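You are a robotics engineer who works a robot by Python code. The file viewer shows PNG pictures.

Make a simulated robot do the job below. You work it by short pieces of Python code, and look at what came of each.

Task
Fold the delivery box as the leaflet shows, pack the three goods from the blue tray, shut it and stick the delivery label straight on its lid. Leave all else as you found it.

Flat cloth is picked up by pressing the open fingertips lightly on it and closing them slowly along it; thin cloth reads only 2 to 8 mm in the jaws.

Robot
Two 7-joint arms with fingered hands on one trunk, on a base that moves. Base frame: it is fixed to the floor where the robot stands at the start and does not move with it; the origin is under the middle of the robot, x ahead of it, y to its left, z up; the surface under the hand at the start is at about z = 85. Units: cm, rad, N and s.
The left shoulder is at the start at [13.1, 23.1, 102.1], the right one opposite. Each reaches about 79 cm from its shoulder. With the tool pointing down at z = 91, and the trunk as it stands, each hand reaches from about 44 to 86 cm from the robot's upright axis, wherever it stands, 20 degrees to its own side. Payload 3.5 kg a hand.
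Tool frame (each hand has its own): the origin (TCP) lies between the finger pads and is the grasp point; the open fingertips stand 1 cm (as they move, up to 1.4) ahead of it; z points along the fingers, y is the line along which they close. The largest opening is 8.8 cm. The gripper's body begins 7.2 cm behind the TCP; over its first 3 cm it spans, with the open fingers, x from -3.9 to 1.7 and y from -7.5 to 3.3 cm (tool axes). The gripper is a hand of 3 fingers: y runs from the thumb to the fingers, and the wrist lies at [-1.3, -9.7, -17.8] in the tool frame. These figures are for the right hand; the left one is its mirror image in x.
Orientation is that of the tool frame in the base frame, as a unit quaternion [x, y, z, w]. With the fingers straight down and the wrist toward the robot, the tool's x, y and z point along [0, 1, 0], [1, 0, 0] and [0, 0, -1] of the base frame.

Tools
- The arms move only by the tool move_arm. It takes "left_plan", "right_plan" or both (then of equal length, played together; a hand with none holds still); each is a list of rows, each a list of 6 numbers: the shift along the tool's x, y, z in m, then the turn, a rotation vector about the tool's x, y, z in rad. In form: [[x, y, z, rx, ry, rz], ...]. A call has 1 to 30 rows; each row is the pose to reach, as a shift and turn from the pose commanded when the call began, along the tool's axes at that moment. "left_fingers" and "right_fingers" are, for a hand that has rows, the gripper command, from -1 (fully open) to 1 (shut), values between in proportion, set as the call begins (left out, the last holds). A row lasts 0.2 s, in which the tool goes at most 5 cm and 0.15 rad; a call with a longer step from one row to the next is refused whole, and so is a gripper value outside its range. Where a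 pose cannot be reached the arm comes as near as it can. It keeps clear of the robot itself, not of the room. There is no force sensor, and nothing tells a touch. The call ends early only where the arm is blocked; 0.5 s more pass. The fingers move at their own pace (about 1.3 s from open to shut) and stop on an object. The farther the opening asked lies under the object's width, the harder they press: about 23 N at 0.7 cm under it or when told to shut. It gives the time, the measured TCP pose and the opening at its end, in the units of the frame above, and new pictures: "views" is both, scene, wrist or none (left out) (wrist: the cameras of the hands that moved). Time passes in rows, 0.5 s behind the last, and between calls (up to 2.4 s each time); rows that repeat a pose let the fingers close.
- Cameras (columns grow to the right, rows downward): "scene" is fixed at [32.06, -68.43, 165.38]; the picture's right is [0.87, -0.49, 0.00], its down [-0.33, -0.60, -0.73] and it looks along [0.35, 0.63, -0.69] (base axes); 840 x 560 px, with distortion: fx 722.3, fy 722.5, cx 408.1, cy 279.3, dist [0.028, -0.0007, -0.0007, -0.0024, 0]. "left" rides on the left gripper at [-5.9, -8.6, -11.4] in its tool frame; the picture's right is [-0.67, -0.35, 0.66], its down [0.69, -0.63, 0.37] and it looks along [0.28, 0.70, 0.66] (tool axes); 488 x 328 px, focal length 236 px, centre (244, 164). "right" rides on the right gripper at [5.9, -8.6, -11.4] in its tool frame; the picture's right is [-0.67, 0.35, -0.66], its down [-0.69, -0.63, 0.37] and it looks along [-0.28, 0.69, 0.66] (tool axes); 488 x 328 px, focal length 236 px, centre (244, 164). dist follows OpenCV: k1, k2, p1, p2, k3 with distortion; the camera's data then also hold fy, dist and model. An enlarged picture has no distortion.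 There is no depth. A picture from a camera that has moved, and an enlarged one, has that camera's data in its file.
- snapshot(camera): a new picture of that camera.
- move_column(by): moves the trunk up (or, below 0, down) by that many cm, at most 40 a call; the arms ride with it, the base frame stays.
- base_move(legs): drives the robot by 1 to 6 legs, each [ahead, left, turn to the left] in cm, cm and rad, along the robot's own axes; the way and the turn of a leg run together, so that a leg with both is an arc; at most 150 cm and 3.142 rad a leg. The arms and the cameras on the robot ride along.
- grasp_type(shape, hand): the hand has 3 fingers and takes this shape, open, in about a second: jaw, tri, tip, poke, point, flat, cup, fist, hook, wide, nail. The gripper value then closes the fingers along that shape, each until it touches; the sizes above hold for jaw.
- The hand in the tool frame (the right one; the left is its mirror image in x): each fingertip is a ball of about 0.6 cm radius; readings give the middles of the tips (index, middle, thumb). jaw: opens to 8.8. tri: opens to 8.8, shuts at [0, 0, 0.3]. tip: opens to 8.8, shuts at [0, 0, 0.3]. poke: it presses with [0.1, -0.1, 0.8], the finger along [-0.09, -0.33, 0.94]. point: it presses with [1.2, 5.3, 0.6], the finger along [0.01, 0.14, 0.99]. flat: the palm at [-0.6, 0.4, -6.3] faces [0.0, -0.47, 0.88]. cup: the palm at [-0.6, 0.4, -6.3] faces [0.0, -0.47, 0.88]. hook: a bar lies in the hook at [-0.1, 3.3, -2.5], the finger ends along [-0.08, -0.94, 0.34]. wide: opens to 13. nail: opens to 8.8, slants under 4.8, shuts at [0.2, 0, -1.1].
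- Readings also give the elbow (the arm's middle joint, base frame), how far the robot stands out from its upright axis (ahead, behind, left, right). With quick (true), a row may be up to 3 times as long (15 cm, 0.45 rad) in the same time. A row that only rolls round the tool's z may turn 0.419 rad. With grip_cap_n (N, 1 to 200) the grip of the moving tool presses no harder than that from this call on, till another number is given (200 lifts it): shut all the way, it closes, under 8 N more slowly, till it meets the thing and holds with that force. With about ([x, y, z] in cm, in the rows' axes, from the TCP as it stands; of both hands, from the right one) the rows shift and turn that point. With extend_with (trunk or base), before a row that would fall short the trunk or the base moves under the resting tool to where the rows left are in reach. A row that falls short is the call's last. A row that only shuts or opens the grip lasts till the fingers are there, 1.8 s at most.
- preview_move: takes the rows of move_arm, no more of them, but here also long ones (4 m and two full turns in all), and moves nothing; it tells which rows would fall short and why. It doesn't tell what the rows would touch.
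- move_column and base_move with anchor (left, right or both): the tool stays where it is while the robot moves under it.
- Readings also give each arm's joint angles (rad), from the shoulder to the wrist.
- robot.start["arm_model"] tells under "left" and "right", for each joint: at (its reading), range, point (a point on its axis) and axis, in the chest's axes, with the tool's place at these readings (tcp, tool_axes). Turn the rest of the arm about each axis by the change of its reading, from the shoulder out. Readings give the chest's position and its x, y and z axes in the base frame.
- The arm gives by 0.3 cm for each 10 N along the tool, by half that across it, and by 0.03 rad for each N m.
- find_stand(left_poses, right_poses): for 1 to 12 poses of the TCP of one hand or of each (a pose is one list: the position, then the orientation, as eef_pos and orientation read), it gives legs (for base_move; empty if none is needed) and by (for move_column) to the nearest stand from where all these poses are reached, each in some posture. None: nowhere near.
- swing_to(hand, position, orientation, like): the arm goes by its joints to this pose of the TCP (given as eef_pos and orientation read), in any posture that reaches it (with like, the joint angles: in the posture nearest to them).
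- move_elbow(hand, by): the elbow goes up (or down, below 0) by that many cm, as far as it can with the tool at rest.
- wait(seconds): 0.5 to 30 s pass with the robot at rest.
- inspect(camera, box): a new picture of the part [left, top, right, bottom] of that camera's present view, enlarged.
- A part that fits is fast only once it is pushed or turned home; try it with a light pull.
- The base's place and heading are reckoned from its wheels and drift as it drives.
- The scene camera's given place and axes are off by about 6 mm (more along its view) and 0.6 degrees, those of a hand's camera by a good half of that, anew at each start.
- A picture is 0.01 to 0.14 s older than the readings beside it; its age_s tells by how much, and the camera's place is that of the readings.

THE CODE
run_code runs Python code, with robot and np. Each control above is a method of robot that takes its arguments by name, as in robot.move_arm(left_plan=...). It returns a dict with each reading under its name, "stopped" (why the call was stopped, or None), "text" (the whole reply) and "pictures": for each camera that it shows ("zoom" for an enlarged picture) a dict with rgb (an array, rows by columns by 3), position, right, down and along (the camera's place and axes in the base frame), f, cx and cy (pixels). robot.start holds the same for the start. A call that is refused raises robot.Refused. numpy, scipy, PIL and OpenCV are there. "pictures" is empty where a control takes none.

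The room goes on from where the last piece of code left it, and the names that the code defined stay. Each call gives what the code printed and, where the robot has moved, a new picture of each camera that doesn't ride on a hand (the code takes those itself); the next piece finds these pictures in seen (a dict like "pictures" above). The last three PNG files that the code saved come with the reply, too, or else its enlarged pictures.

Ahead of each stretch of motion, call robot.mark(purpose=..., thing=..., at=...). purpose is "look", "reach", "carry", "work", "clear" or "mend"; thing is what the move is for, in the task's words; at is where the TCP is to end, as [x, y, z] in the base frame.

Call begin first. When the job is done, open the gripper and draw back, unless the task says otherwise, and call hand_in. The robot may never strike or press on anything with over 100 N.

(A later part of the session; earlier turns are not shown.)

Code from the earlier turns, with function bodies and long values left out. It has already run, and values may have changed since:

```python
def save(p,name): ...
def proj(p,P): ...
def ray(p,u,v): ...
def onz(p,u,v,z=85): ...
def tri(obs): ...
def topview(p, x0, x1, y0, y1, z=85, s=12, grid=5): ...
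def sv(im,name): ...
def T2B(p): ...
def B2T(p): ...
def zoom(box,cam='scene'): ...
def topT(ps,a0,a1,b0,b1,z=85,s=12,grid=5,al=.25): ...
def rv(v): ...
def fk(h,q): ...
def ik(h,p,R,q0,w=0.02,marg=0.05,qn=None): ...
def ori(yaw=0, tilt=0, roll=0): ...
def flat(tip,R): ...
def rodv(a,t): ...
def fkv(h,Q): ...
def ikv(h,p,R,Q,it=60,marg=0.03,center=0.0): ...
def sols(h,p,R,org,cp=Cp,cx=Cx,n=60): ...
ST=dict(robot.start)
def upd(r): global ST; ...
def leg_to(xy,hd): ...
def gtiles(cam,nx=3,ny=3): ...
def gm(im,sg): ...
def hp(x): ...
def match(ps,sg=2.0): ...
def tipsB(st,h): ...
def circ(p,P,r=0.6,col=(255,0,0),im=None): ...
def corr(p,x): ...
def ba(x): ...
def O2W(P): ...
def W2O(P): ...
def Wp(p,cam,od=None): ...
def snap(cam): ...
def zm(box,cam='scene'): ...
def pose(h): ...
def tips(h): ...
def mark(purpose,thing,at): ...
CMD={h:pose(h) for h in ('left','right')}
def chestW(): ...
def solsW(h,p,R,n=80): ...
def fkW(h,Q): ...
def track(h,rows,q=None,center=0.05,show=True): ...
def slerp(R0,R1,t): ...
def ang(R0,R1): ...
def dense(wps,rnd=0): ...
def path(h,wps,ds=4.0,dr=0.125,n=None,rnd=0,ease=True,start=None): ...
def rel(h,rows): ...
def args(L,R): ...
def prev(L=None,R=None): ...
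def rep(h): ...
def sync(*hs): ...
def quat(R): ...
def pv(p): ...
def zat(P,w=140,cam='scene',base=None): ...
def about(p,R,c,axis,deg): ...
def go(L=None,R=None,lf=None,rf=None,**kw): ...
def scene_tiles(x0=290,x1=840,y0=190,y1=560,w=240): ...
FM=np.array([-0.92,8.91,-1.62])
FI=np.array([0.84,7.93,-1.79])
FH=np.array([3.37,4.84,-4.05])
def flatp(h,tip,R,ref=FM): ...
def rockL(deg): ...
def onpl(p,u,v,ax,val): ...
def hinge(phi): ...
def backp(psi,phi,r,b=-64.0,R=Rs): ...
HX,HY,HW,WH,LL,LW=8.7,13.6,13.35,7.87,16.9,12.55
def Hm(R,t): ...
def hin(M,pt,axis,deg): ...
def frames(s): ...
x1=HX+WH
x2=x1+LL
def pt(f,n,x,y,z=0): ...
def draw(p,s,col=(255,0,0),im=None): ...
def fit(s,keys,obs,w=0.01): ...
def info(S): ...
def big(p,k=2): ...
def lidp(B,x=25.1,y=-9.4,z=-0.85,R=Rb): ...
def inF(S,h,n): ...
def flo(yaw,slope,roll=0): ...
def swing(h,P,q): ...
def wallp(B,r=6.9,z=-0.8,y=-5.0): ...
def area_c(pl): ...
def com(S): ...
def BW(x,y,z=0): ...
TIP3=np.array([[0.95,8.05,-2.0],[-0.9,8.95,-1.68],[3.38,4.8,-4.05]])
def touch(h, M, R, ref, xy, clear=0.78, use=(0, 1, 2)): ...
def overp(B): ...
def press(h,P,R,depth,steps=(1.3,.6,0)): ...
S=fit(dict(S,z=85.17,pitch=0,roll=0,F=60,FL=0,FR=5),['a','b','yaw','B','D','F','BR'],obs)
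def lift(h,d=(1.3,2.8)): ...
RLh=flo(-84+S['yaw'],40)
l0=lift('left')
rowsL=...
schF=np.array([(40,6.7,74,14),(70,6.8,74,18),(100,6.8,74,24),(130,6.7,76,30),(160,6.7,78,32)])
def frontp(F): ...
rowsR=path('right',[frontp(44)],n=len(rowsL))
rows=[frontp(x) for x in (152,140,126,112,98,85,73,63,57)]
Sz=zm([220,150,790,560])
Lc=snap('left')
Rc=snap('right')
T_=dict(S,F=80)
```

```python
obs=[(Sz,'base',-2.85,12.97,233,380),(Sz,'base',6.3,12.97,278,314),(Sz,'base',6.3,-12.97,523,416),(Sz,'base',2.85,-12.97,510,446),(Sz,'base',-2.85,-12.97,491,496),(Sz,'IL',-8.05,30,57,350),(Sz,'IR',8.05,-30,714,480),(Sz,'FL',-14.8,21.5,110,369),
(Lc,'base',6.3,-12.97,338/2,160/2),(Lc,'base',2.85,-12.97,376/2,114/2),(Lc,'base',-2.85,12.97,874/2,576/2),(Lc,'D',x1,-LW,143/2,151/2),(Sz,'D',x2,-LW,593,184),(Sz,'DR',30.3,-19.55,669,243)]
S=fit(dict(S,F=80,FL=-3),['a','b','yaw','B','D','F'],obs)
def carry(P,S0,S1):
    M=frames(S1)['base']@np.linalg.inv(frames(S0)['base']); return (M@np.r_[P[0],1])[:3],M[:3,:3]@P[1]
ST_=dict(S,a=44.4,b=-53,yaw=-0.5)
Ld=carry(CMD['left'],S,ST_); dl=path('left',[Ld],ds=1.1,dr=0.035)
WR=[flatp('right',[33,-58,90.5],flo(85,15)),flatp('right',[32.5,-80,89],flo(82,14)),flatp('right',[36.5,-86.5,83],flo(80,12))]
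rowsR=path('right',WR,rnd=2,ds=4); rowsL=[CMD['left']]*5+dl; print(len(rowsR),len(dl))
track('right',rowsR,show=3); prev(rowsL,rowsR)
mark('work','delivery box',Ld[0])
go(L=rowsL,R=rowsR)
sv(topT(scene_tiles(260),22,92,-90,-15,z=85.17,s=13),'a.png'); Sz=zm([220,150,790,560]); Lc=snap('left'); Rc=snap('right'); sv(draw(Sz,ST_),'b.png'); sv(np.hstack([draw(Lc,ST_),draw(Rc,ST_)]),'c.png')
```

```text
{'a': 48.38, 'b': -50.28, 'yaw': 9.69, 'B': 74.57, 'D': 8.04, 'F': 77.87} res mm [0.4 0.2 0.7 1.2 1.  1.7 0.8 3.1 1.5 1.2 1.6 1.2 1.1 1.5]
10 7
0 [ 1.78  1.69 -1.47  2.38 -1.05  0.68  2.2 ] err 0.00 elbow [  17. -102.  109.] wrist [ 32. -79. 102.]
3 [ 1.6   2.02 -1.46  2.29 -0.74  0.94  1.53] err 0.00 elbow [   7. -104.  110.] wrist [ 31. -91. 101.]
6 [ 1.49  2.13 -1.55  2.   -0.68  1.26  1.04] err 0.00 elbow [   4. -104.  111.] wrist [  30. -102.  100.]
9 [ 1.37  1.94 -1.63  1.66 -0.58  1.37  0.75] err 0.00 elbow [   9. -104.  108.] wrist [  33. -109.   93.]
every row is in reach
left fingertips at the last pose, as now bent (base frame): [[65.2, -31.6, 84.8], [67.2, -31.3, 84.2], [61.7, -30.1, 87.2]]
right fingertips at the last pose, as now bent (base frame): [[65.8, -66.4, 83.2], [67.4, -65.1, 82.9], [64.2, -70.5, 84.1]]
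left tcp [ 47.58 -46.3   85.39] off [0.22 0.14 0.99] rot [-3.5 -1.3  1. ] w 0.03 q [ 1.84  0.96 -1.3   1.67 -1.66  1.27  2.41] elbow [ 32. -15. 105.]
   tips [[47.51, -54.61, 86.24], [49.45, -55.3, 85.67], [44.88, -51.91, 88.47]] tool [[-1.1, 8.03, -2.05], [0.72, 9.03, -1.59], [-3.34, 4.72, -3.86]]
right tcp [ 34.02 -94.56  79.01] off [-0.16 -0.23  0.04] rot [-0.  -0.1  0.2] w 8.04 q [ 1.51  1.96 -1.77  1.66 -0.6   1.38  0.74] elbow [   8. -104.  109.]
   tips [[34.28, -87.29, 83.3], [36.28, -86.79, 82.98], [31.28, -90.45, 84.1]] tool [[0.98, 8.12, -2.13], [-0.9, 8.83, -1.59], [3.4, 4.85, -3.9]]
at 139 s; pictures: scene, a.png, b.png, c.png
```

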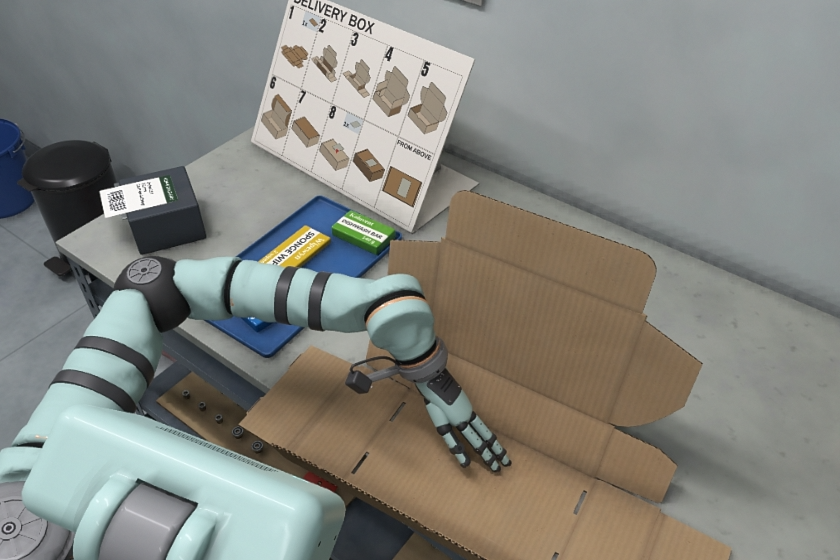

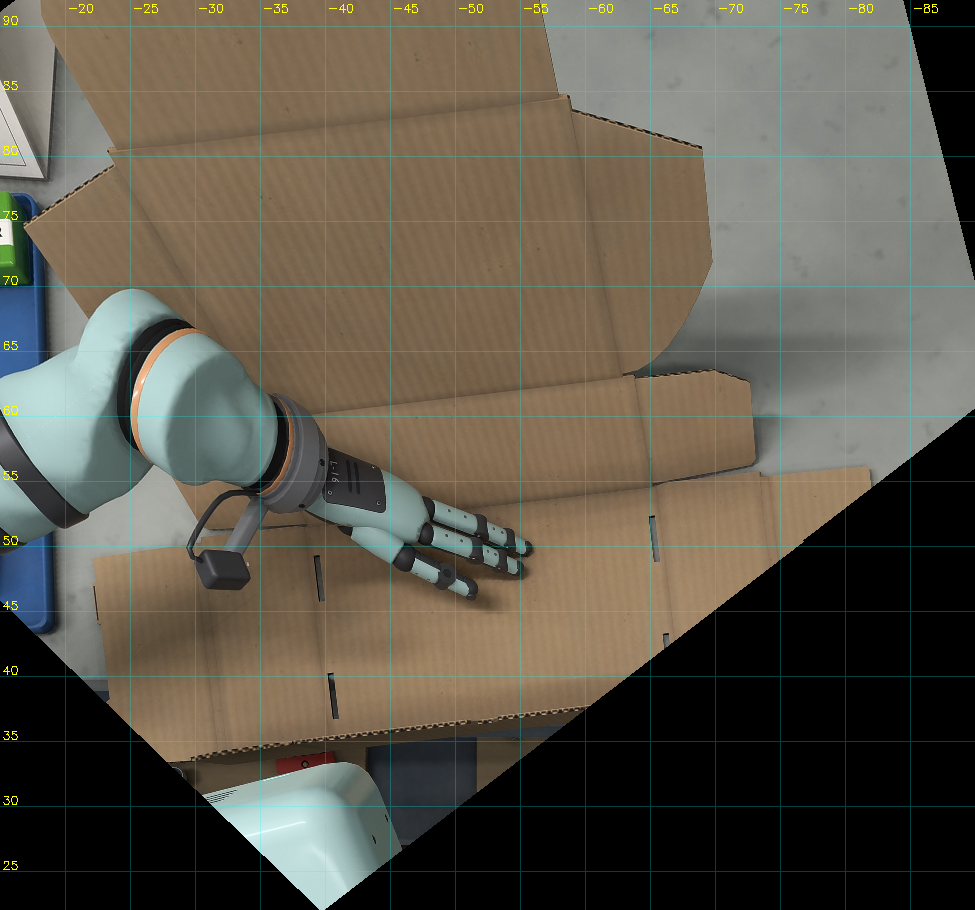

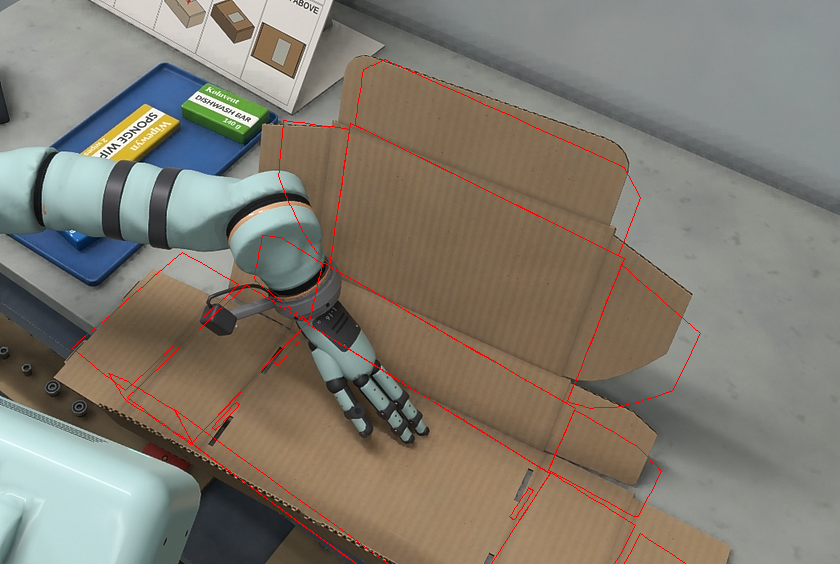

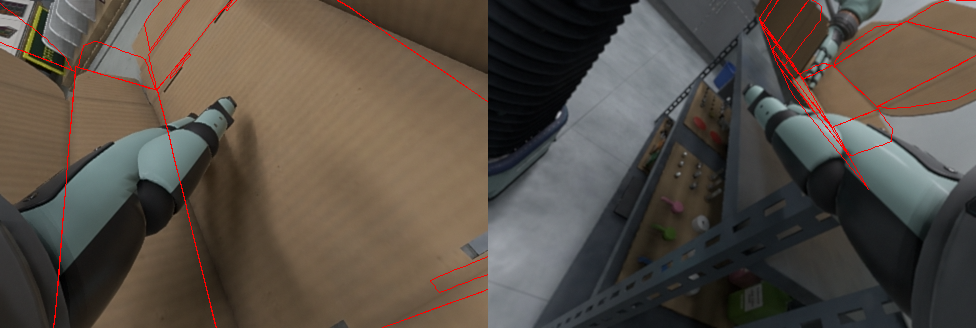

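```python
obs=[(Sz,'base',-2.85,12.97,232,417),(Sz,'base',-6.3,12.97,212,445),(Sz,'base',6.3,12.97,281,348),(Sz,'base',6.3,-12.97,532,469),(Sz,'base',2.85,-12.97,517,501),(Sz,'IL',-8.05,30,54,375),(Sz,'IR',8.05,-30,730,545),(Sz,'D',x2,-LW,615,228),(Sz,'D',x2,LW,335,120),(Sz,'D',x1,-LW,567,376),(Sz,'DR',30.3,-19.55,691,294)]
S=fit(dict(S,a=44.5,b=-52.8,yaw=6),['a','b','yaw','B','D'],obs)
RLh=flo(-86,28); P=BW(2.8,-19.2)
l0=lift('left',(1.5,3.2)); rowsL=l0+path('left',[flatp('left',BW(2.8,-18.5,2.8),RLh),flatp('left',P+[0,0,1.3],RLh)],ds=3.5,start=l0[-1],rnd=.8)+press('left',P,RLh,1.5)
Ld=(rowsL[-1][0]+[-3.3,-.2,0],rowsL[-1][1]); Ld=about(*Ld,P+[-3.3,0,0],[0,0,1],-5)
track('left',rowsL+[Ld],show=4)
mark('reach','right side wall of the delivery box',rowsL[-1][0])
go(L=rowsL)
mark('work','delivery box',Ld[0])
go(L=path('left',[Ld],ds=1.0,dr=.03))
sv(topT(scene_tiles(260),22,92,-90,-15,z=85.17,s=13),'a.png'); Sz=zm([220,150,790,560]); Lc=snap('left'); Rc=snap('right'); save(Sz,'b.png'); sv(np.hstack([big(Lc),big(Rc)]),'c.png')
```

```text
{'a': 44.59, 'b': -52.97, 'yaw': 6.62, 'B': 64.69, 'D': 17.61} res mm [0.8 1.  1.5 0.7 0.9 2.5 2.  0.8 1.1 2.8 2.2]
0 [ 1.88  0.92 -1.33  1.62 -1.65  1.35  2.36] err 0.00 elbow [ 32. -16. 105.] wrist [ 48. -41. 105.]
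4 [ 1.9   0.72 -1.28  1.48 -1.64  1.26  2.43] err 0.00 elbow [ 35. -22. 104.] wrist [ 48. -47. 105.]
8 [ 1.86  0.51 -1.28  1.31 -1.65  1.13  2.45] err 0.00 elbow [ 35. -28. 101.] wrist [ 49. -53. 102.]
11 [ 1.84  0.52 -1.29  1.4  -1.64  1.12  2.42] err 0.00 elbow [ 35. -27. 101.] wrist [ 47. -53. 100.]
left tcp [ 47.93 -62.89  82.98] off [-0.12  0.01  0.37] rot [-1.7 -0.1 -0.2] w 0.03 q [ 1.82  0.52 -1.25  1.36 -1.68  1.1   2.48] elbow [ 35. -27. 100.]
   tips [[47.53, -71.17, 85.63], [49.42, -72.24, 85.53], [44.9, -67.7, 86.99]] tool [[-0.95, 8.31, -2.4], [0.87, 9.5, -2.26], [-3.34, 4.72, -3.86]]
left tcp [ 45.99 -63.22  83.27] off [ 0.48 -0.22  0.66] rot [-2.4 -0.4  0.7] w 8.08 q [ 1.81  0.54 -1.24  1.43 -1.68  1.1   2.46] elbow [ 35. -26. 100.]
   tips [[45.07, -71.2, 85.68], [47.16, -72.27, 85.72], [42.6, -67.75, 87.31]] tool [[-0.86, 8.08, -2.06], [1.23, 9.14, -2.04], [-3.34, 4.72, -3.86]]
at 143 s; pictures: scene, a.png, b.png, c.png
```

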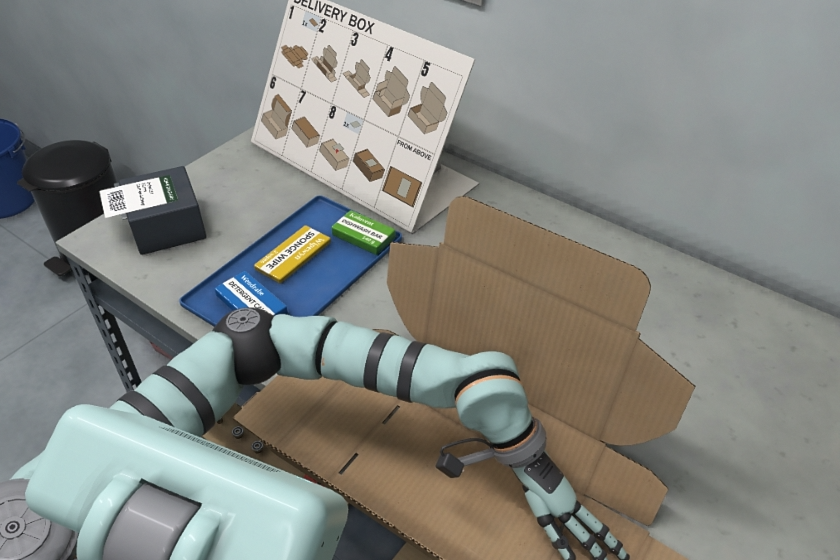

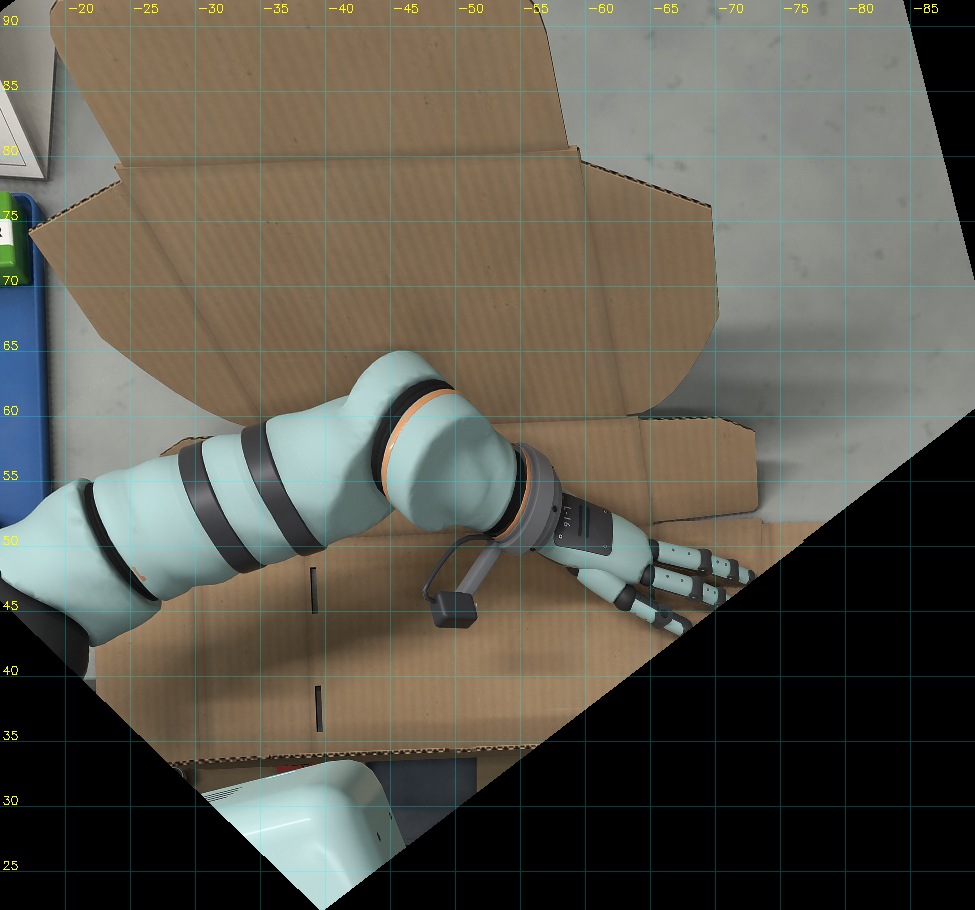

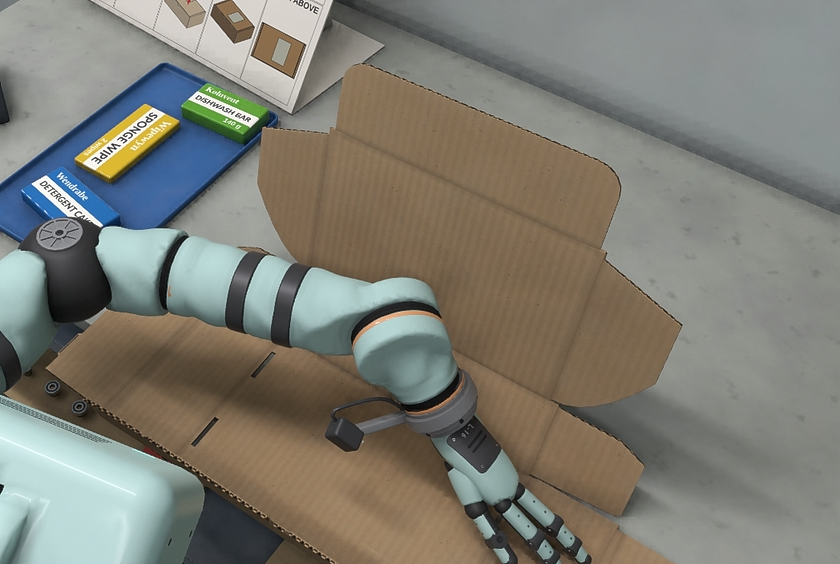

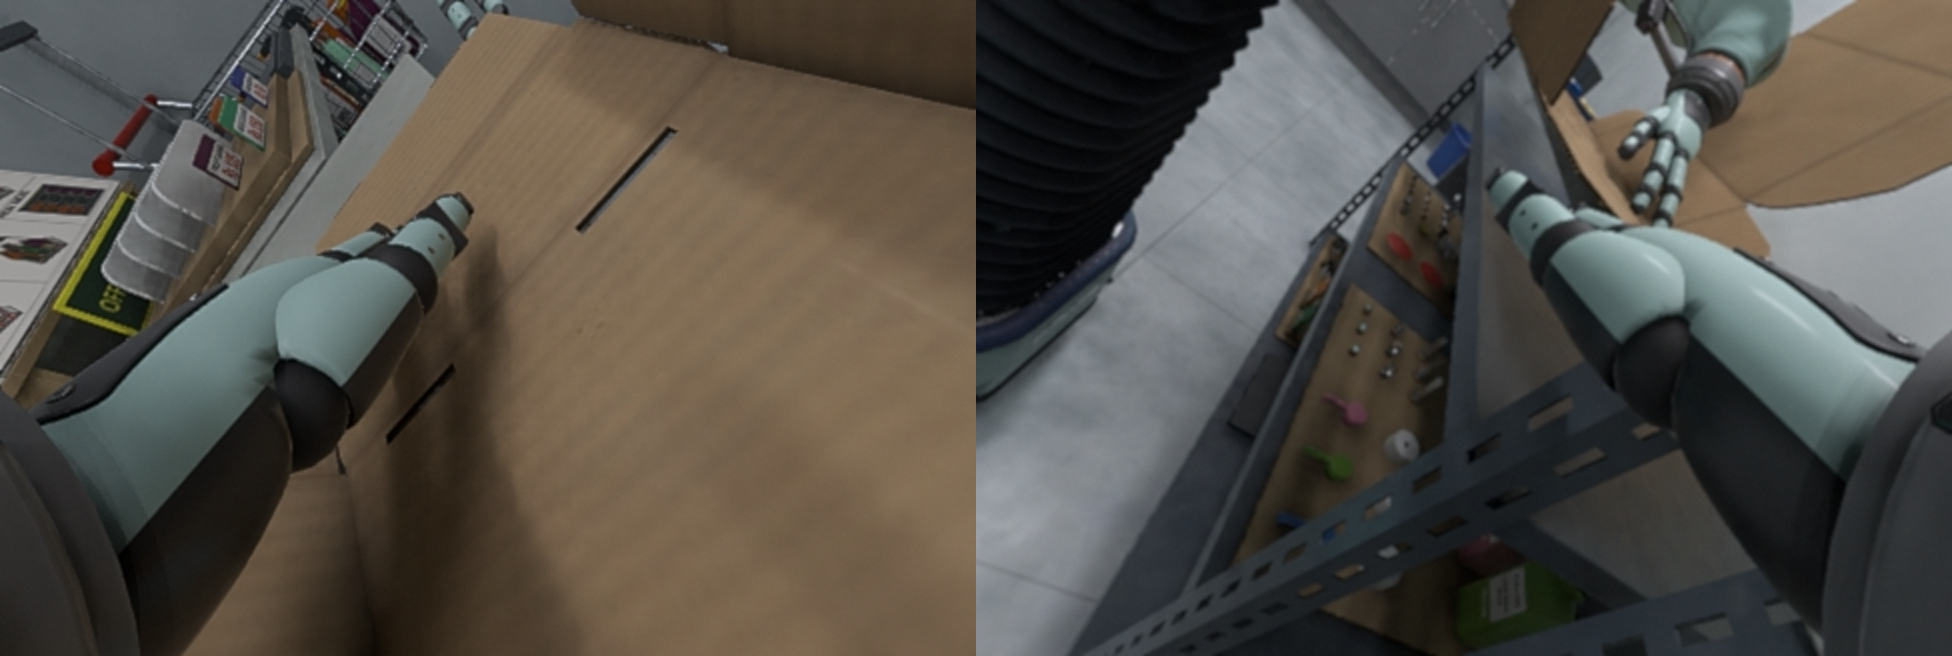

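```python
obs=[(Sz,'base',-2.85,12.97,216,418),(Sz,'base',-6.3,12.97,194,445),(Sz,'base',6.3,12.97,273,353),(Sz,'base',2.85,12.97,253,377),(Sz,'IL',-8.05,30,45,370),(Sz,'D',x2,-LW,607,252),(Sz,'D',x2,LW,331,128),(Sz,'D',x1,-LW,553,402),(Sz,'DR',30.3,-19.55,682,325),(Sz,'base',HX,-HW,530,474),
(Lc,'base',-6.3,-12.97,672/2,129/2),(Lc,'base',-2.85,-12.97,581/2,231/2),(Lc,'base',2.85,-12.97,453/2,368/2),(Lc,'base',6.3,-12.97,390/2,440/2),(Lc,'IR',-8.05,-30,487/2,14/2),(Lc,'base',-HX,-HW,727/2,53/2),(Rc,'D',x1,-LW,(1700-976)/2,160/2)][:-1]
S=fit(dict(S,a=42.5,b=-52.4,yaw=2.3),['a','b','yaw','B','D'],obs); print(inF(S,'left','base'),com(S))
def ridgep(h,I,x=-6.0,r=6.0):
    n,g=('R',-1) if h=='right' else ('L',1)
    sl=np.interp(I,[0,30,90,140],[10,12,22,32]); yw=np.interp(I,[0,60,140],[78,84,88])
    xx=np.interp(I,[0,25,80],[x,x,-2.5])
    return touch(h,frames(dict(S,**{'I'+n:I}))['I'+n],flo(-g*yw+S['yaw'],sl),1,(xx,g*(22.3+r)),use=(1,))
seq=[-16,-8,0,9,19,30,42,54,66,78,90,101,111,120,128,135,140]
rows=[ridgep('right',I) for I in seq]; print([np.round(p+R@FM,1).tolist() for p,R in rows[:5]])
track('right',path('right',[rows[0]])+rows,show=4);
```

```text
{'a': 42.44, 'b': -52.35, 'yaw': 2.17, 'B': 66.06, 'D': 15.12} res mm [1.4 1.7 1.1 0.6 0.8 0.9 0.6 1.3 1.4 2.2 1.4 1.  1.3 1.8 1.8 1.2]
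[[  1.92 -18.93   0.51]
 [  3.96 -20.08   0.55]
 [ -0.43 -15.39   2.14]] [ 46.879 -52.181  91.956]
[[37.5, -80.4, 82.6], [37.5, -80.7, 83.4], [37.5, -80.9, 84.3], [37.5, -80.9, 85.3], [37.5, -80.8, 86.4]]
0 [ 1.49  1.94 -1.73  1.71 -0.57  1.3   0.8 ] err 0.00 elbow [   9. -104.  108.] wrist [  33. -107.   93.]
4 [ 1.41  1.92 -1.61  1.82 -0.53  1.18  0.9 ] err 0.00 elbow [   9. -104.  108.] wrist [  34. -103.   93.]
8 [ 1.42  1.95 -1.46  1.81 -0.66  1.31  1.01] err 0.00 elbow [   9. -104.  109.] wrist [  36. -103.   98.]
12 [ 1.53  1.83 -1.27  1.79 -0.95  1.42  1.33] err 0.00 elbow [  12. -104.  108.] wrist [ 40. -97. 105.]
16 [ 1.61  1.75 -1.21  1.88 -1.16  1.43  1.59] err 0.00 elbow [  15. -103.  108.] wrist [ 41. -91. 107.]
19 [ 1.64  1.69 -1.2   1.92 -1.26  1.44  1.7 ] err 0.00 elbow [  16. -102.  108.] wrist [ 41. -88. 108.]
at 143 s; pictures: none, as the robot has not moved
```

```python
mark('reach','right inner flap of the delivery box',rows[0][0])
go(L=[(CMD['left'][0]+[0,0,-.45],CMD['left'][1])],R=path('right',[rows[0]],ds=2.2))
mark('work','right inner flap of the delivery box',rows[-1][0])
go(R=rows[1:9]); rep('left')
Lc=snap('left'); Rc=snap('right'); T_=dict(S,IR=66); sv(np.hstack([big(draw(Lc,T_)),big(draw(Rc,T_))]),'a.png')
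```

```text
left tcp [ 45.88 -63.17  83.1 ] off [ 0.38 -0.17  0.94] rot [-3.3 -0.1  0.9] w 0.01 q [ 1.8   0.54 -1.23  1.44 -1.68  1.08  2.47] elbow [ 35. -26. 100.]
   tips [[44.66, -71.22, 85.66], [46.75, -72.2, 85.63], [42.53, -67.64, 87.23]] tool [[-1.21, 8.19, -2.08], [0.88, 9.17, -1.98], [-3.34, 4.72, -3.86]]
right tcp [ 34.98 -88.41  78.05] off [-0.27 -0.3  -0.25] rot [-0.5 -0.2 -0.1] w 8.04 q [ 1.5   1.92 -1.73  1.83 -0.52  1.15  0.88] elbow [   9. -104.  108.]
   tips [[35.22, -81.26, 82.54], [37.21, -80.75, 82.25], [32.2, -84.44, 83.22]] tool [[0.98, 8.12, -2.13], [-0.9, 8.83, -1.59], [3.4, 4.85, -3.9]]
right tcp [ 38.49 -86.3   87.16] off [-0.1  -0.05 -0.3 ] rot [-0.1 -0.  -0.1] w 8.04 q [ 1.66  1.89 -1.48  1.81 -0.87  1.39  1.24] elbow [  11. -104.  109.]
   tips [[37.99, -78.63, 90.67], [39.93, -78.05, 90.18], [35.35, -82.0, 91.84]] tool [[0.98, 8.12, -2.13], [-0.92, 8.73, -1.53], [3.4, 4.85, -3.9]]
left tcp [ 45.88 -63.37  83.32] off [ 0.38 -0.37  1.16] rot [-3.7 -0.4  0.8] w 8.07 q [ 1.79  0.55 -1.23  1.44 -1.67  1.08  2.46] elbow [ 35. -26. 100.]
   tips [[44.86, -71.15, 85.81], [46.73, -72.2, 85.62], [42.5, -67.82, 87.46]] tool [[-0.98, 7.93, -1.97], [0.89, 8.96, -1.7], [-3.34, 4.72, -3.86]]
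at 146 s; pictures: scene, a.png
```

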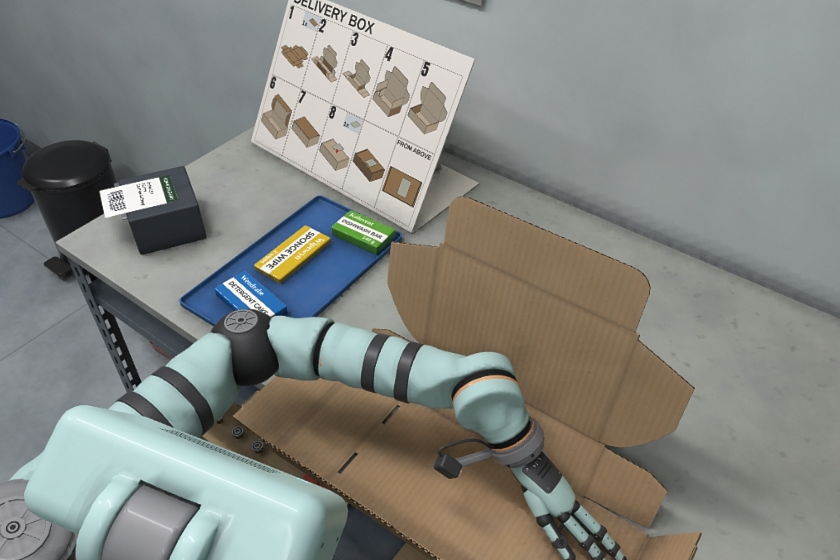

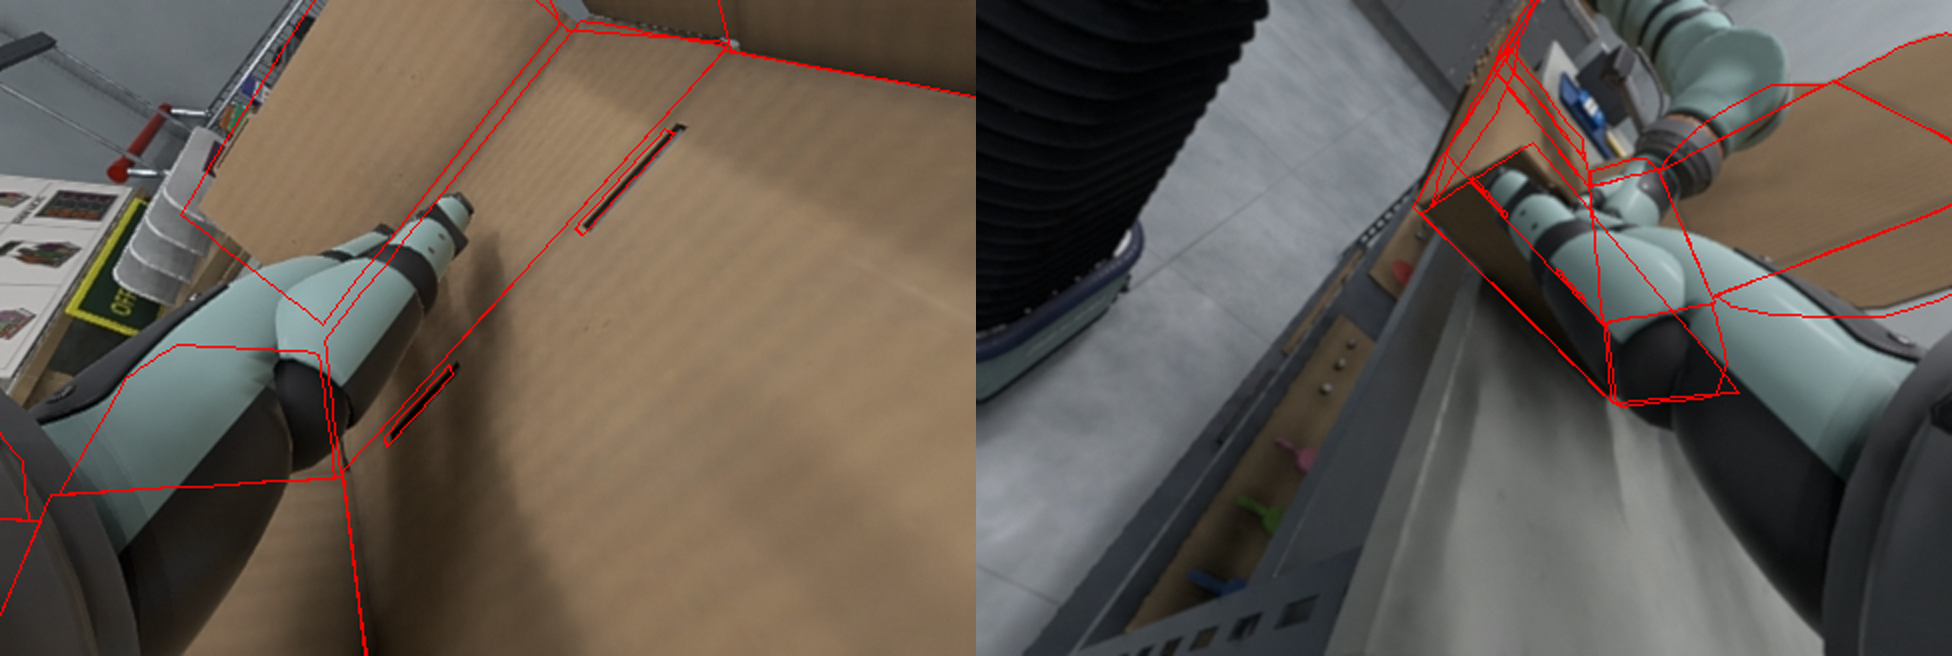

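```python
import inspect as _i
print(S)
print(len(rows))
for h in 'LR':
    try:
        print(h, pose(h))
    except Exception as e:
        print('err',e)
names=[k for k,v in globals().items() if callable(v) and getattr(v,'__module__',None) in (None,'__main__', __name__) ]
print(names)
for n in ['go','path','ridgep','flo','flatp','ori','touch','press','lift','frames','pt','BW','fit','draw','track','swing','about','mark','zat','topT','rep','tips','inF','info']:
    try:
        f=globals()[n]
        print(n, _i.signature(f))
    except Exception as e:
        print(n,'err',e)
```

```text
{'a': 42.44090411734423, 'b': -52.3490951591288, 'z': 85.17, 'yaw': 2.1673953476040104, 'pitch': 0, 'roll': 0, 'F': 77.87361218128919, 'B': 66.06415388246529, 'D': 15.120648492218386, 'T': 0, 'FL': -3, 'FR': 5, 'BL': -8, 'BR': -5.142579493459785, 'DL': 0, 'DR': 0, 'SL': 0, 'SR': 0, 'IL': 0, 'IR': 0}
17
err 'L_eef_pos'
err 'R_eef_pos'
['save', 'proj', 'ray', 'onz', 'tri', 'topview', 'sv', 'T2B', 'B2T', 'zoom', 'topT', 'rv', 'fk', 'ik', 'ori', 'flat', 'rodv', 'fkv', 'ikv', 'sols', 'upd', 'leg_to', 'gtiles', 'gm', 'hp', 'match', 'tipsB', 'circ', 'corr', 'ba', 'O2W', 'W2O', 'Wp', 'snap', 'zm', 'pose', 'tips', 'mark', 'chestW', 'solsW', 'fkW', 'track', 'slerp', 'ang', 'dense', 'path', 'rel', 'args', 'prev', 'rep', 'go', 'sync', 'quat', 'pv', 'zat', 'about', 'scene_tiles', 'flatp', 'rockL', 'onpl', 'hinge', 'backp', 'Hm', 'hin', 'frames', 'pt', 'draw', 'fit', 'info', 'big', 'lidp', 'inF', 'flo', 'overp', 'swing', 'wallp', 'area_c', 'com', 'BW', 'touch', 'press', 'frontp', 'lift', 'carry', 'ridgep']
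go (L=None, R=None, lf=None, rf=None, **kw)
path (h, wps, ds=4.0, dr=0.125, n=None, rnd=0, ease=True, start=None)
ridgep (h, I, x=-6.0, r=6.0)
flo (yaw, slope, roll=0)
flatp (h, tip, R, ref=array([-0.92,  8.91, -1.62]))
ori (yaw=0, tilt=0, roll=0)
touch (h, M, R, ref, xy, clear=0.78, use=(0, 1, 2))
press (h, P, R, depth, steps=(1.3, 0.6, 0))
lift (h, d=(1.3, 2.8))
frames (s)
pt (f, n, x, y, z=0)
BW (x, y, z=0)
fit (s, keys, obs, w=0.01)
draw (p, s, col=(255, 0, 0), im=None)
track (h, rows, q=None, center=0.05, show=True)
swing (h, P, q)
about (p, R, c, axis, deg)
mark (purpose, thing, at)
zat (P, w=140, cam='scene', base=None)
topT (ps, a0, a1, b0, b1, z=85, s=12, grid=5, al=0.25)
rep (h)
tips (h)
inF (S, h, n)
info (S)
at 146 s; pictures: none, as the robot has not moved
```

```python
import dis
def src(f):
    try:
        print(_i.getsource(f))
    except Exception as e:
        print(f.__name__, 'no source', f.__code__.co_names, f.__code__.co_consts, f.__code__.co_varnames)
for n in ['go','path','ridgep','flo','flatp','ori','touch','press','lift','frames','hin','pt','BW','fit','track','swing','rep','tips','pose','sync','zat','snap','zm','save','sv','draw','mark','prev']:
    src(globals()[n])
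print(CMD)
print({k:v for k,v in ST.items() if k not in('text','pictures')})
```

```text
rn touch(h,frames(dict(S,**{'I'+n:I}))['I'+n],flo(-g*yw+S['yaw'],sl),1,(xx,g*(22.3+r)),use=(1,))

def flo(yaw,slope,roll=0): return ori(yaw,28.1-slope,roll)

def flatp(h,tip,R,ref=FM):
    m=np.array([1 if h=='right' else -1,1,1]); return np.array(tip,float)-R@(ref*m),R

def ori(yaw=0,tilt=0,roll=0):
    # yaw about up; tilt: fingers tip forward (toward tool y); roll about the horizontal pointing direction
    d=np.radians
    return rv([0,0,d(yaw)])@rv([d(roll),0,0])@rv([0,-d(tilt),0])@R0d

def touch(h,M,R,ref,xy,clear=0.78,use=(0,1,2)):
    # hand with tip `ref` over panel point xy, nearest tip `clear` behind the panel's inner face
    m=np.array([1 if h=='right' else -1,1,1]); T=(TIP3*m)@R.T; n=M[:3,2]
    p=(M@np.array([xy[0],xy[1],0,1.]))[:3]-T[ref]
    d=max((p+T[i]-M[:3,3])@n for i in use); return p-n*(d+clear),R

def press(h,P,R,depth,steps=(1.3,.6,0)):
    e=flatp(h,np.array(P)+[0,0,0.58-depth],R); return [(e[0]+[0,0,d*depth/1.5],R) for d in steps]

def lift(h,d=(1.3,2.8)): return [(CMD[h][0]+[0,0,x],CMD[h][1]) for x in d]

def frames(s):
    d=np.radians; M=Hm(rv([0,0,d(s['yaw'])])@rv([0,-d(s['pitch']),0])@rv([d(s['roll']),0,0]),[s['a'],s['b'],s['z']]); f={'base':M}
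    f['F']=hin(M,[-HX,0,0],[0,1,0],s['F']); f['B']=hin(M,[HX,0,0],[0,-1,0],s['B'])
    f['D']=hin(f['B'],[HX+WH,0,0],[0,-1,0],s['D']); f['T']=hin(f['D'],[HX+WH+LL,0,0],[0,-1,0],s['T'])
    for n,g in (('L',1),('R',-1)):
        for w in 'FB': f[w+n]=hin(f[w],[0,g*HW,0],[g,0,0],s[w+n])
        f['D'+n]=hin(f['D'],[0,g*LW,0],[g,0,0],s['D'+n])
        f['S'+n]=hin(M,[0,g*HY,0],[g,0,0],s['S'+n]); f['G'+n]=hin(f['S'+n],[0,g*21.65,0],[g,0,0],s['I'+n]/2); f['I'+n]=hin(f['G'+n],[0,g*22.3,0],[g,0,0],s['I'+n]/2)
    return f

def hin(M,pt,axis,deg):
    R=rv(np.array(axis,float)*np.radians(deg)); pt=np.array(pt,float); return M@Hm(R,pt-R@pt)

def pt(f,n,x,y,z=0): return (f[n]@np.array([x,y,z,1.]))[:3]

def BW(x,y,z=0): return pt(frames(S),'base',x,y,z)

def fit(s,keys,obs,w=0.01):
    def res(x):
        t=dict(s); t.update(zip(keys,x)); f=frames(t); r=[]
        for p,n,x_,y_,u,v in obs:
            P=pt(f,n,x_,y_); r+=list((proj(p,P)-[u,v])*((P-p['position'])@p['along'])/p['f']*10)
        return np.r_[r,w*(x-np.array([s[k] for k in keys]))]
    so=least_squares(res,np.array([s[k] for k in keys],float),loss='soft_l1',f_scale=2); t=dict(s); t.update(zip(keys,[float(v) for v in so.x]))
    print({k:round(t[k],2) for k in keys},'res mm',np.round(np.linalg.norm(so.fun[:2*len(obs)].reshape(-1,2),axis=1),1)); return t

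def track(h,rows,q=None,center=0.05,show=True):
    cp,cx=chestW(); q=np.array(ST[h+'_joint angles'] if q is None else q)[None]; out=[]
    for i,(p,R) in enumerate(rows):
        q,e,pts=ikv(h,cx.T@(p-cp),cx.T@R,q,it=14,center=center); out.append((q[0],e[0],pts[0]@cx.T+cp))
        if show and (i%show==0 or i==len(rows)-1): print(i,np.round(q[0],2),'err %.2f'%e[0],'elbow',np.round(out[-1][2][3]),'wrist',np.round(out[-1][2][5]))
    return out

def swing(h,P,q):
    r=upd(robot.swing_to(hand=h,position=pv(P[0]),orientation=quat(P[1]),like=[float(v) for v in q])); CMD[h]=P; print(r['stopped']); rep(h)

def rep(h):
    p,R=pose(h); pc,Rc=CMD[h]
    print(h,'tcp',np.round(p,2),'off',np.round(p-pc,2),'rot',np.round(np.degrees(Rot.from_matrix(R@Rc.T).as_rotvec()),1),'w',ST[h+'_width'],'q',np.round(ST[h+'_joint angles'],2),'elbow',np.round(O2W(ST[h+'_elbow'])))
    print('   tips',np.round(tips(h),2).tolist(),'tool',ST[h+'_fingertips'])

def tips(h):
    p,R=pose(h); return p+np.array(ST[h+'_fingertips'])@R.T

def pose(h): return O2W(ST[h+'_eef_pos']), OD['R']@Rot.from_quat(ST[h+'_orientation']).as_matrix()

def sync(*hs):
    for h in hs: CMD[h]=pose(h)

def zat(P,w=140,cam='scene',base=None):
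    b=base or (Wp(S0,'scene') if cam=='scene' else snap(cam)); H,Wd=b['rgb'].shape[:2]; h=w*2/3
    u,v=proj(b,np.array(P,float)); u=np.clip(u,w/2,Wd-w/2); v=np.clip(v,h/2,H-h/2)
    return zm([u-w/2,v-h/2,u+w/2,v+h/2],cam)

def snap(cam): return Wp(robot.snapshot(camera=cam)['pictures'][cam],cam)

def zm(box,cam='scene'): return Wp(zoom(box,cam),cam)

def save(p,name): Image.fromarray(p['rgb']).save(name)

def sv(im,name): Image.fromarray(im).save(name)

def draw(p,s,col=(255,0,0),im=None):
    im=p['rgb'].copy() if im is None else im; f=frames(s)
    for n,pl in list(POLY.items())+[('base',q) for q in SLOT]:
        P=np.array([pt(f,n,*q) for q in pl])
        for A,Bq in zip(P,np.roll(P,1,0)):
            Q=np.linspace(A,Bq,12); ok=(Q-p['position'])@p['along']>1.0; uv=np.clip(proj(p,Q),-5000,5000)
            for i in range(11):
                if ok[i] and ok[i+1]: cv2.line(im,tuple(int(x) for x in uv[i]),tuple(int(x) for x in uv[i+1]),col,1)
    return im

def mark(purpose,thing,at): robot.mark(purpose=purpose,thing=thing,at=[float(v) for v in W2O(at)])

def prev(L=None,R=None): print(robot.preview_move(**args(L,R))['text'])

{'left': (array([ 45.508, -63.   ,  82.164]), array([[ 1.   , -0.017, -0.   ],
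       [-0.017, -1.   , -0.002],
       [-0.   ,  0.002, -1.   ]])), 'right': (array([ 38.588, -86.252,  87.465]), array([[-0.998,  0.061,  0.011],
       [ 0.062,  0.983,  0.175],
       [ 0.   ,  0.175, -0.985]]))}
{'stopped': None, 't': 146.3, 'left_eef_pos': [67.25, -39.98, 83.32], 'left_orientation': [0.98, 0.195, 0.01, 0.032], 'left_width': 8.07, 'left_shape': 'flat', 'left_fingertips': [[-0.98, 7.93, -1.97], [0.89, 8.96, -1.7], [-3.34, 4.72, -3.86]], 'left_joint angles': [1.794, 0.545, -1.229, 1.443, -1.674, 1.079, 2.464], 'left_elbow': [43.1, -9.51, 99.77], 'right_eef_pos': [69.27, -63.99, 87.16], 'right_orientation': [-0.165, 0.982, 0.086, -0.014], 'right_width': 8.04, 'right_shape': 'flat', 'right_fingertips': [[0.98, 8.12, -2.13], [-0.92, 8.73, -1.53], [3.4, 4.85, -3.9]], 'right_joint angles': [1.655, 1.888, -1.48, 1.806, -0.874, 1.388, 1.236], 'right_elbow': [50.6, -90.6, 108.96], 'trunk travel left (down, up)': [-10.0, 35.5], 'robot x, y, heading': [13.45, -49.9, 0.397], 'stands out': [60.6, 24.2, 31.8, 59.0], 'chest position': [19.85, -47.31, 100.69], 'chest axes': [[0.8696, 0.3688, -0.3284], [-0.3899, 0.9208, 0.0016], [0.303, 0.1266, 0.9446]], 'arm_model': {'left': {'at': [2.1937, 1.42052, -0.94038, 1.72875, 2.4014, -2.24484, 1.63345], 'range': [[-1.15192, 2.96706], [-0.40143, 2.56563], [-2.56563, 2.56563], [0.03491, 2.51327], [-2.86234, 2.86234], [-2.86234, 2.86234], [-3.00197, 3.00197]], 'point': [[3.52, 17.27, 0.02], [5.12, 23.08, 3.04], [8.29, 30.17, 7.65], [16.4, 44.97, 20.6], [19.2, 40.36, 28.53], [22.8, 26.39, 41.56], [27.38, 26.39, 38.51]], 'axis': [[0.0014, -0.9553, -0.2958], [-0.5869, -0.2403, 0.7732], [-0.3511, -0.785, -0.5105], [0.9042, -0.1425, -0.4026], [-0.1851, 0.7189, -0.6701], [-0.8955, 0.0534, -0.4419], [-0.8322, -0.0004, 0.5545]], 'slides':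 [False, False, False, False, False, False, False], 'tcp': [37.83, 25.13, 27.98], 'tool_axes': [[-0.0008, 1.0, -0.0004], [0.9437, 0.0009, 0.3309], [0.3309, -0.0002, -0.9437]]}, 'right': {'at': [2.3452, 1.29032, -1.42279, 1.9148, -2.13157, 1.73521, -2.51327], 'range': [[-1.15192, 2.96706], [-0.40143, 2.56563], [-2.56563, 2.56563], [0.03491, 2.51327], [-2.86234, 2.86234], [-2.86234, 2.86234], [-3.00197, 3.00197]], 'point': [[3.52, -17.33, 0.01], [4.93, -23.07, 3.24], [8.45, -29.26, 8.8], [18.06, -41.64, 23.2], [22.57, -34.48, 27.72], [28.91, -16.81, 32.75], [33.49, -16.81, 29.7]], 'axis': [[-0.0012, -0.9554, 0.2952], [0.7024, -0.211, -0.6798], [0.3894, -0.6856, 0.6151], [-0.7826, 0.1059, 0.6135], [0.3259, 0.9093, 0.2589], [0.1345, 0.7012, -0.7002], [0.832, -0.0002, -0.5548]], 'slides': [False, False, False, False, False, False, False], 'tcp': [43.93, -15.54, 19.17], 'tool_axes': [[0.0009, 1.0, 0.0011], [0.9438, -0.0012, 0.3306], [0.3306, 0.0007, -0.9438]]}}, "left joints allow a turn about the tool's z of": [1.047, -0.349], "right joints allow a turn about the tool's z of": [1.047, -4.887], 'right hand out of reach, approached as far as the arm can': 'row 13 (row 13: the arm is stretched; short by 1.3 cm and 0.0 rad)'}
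at 146 s; pictures: none, as the robot has not moved
```

```python
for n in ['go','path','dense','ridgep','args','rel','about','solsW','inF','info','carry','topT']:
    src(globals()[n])
print(TIP3,FM,FI,FH)
p=zat(BW(0,-10,3),260); sv(draw(p,S),'a.png')
save(snap('left'),'b.png'); save(snap('right'),'c.png')
```

```text
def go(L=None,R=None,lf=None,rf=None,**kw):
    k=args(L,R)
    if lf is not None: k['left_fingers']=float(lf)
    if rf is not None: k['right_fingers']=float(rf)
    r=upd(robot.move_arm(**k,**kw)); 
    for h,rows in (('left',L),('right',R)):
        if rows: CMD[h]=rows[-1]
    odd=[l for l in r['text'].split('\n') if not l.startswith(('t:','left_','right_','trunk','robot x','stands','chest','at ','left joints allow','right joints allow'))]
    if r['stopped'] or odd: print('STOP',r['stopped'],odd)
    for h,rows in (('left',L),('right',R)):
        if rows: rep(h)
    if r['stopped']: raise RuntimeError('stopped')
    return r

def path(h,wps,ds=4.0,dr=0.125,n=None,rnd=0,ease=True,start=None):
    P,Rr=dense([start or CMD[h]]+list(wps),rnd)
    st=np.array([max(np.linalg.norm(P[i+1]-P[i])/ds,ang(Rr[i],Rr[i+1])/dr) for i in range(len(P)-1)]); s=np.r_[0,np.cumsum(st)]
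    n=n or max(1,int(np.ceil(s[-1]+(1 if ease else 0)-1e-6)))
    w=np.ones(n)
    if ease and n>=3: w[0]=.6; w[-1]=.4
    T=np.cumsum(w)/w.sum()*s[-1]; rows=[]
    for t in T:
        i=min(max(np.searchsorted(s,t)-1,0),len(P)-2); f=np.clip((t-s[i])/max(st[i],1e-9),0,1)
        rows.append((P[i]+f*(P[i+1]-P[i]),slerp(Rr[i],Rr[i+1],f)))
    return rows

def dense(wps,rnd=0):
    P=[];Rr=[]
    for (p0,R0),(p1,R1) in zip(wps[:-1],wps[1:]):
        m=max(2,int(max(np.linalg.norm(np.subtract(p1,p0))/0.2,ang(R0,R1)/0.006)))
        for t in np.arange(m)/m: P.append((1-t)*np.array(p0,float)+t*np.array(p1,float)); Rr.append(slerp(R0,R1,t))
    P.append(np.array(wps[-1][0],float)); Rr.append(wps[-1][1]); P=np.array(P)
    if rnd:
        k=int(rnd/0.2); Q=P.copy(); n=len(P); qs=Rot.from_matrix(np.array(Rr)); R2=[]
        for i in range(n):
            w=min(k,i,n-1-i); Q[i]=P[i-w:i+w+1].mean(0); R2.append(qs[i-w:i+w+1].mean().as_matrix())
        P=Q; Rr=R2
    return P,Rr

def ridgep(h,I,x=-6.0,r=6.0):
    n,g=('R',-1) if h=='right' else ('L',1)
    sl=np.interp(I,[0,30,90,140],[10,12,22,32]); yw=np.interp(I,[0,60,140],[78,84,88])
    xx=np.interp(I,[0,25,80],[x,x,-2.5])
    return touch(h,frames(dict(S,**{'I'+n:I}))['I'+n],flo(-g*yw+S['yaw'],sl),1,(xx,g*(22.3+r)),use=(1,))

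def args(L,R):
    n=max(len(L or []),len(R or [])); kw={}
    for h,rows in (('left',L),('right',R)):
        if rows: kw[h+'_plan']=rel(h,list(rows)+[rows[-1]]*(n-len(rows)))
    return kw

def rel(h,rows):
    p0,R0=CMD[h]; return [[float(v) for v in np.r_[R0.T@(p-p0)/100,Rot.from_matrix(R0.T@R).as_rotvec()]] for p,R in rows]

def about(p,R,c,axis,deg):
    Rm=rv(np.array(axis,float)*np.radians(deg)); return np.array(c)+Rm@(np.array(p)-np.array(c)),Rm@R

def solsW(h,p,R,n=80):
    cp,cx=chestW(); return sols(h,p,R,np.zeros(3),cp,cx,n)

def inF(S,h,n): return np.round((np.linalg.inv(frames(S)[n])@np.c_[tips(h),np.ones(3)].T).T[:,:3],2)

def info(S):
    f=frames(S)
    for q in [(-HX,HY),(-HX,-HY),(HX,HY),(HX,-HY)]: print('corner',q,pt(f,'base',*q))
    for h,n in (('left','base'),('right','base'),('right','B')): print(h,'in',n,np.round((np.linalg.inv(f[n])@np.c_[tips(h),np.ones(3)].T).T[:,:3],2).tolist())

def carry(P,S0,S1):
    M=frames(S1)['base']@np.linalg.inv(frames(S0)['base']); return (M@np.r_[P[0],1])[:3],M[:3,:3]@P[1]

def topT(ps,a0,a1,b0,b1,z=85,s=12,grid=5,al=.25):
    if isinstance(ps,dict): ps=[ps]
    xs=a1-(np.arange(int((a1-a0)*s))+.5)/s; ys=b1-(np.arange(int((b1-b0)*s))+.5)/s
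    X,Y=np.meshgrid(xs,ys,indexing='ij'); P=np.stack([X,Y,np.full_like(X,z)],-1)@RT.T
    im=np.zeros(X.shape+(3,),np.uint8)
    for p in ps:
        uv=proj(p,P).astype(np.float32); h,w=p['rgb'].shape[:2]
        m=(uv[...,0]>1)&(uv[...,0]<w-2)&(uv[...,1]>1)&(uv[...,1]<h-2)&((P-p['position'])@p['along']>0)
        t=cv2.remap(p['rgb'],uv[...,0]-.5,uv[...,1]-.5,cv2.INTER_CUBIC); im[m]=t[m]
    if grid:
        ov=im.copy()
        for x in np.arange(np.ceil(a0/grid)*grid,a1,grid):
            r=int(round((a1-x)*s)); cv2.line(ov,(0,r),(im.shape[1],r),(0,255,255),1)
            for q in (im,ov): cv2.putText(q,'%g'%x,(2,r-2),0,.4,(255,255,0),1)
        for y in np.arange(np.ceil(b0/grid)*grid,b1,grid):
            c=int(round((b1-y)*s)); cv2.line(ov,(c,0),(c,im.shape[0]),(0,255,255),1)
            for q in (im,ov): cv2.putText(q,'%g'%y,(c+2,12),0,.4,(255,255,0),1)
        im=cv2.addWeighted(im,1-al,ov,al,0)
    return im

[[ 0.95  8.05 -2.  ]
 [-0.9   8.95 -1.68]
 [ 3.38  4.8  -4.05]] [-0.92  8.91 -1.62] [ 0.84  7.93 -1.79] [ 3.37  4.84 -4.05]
at 146 s; pictures: a.png, b.png, c.png
```

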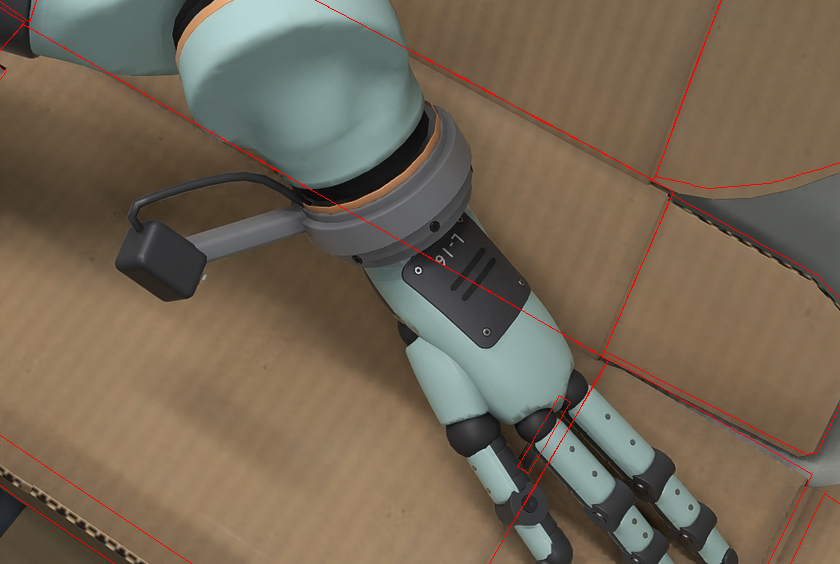

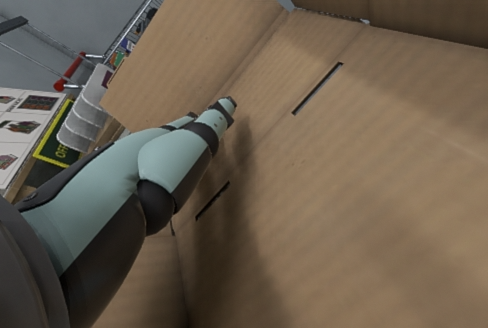

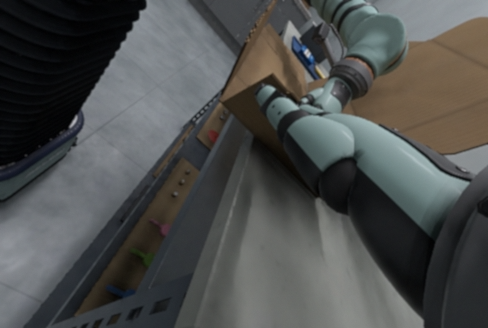

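```python
mark('work','right inner flap of the box',rows[-1][0])
go(R=rows[9:]);
rep('left')
pl=snap('left'); pr=snap('right'); ps=snap('scene')
S2=dict(S,IR=140)
sv(np.vstack([draw(pl,S2),draw(pr,S2)]),'a.png'); sv(draw(ps,S2),'b.png')
```

```text
right tcp [ 39.57 -79.11  89.08] off [-0.17  0.14 -0.09] rot [ 0.1 -0.1 -0.1] w 8.04 q [ 1.79  1.72 -1.37  1.95 -1.22  1.4   1.69] elbow [  16. -102.  109.]
   tips [[38.58, -70.87, 90.67], [40.65, -70.01, 90.19], [36.16, -74.02, 92.65]] tool [[0.98, 8.12, -2.13], [-1.09, 9.01, -1.7], [3.4, 4.85, -3.9]]
left tcp [ 45.9  -63.36  83.29] off [ 0.39 -0.36  1.13] rot [-3.7 -0.5  0.8] w 8.07 q [ 1.79  0.55 -1.23  1.44 -1.68  1.08  2.46] elbow [ 35. -26. 100.]
   tips [[44.93, -71.2, 85.8], [46.85, -72.24, 85.7], [42.51, -67.8, 87.43]] tool [[-0.93, 8.0, -1.99], [0.99, 9.02, -1.8], [-3.34, 4.72, -3.86]]
at 148 s; pictures: scene, a.png, b.png
```

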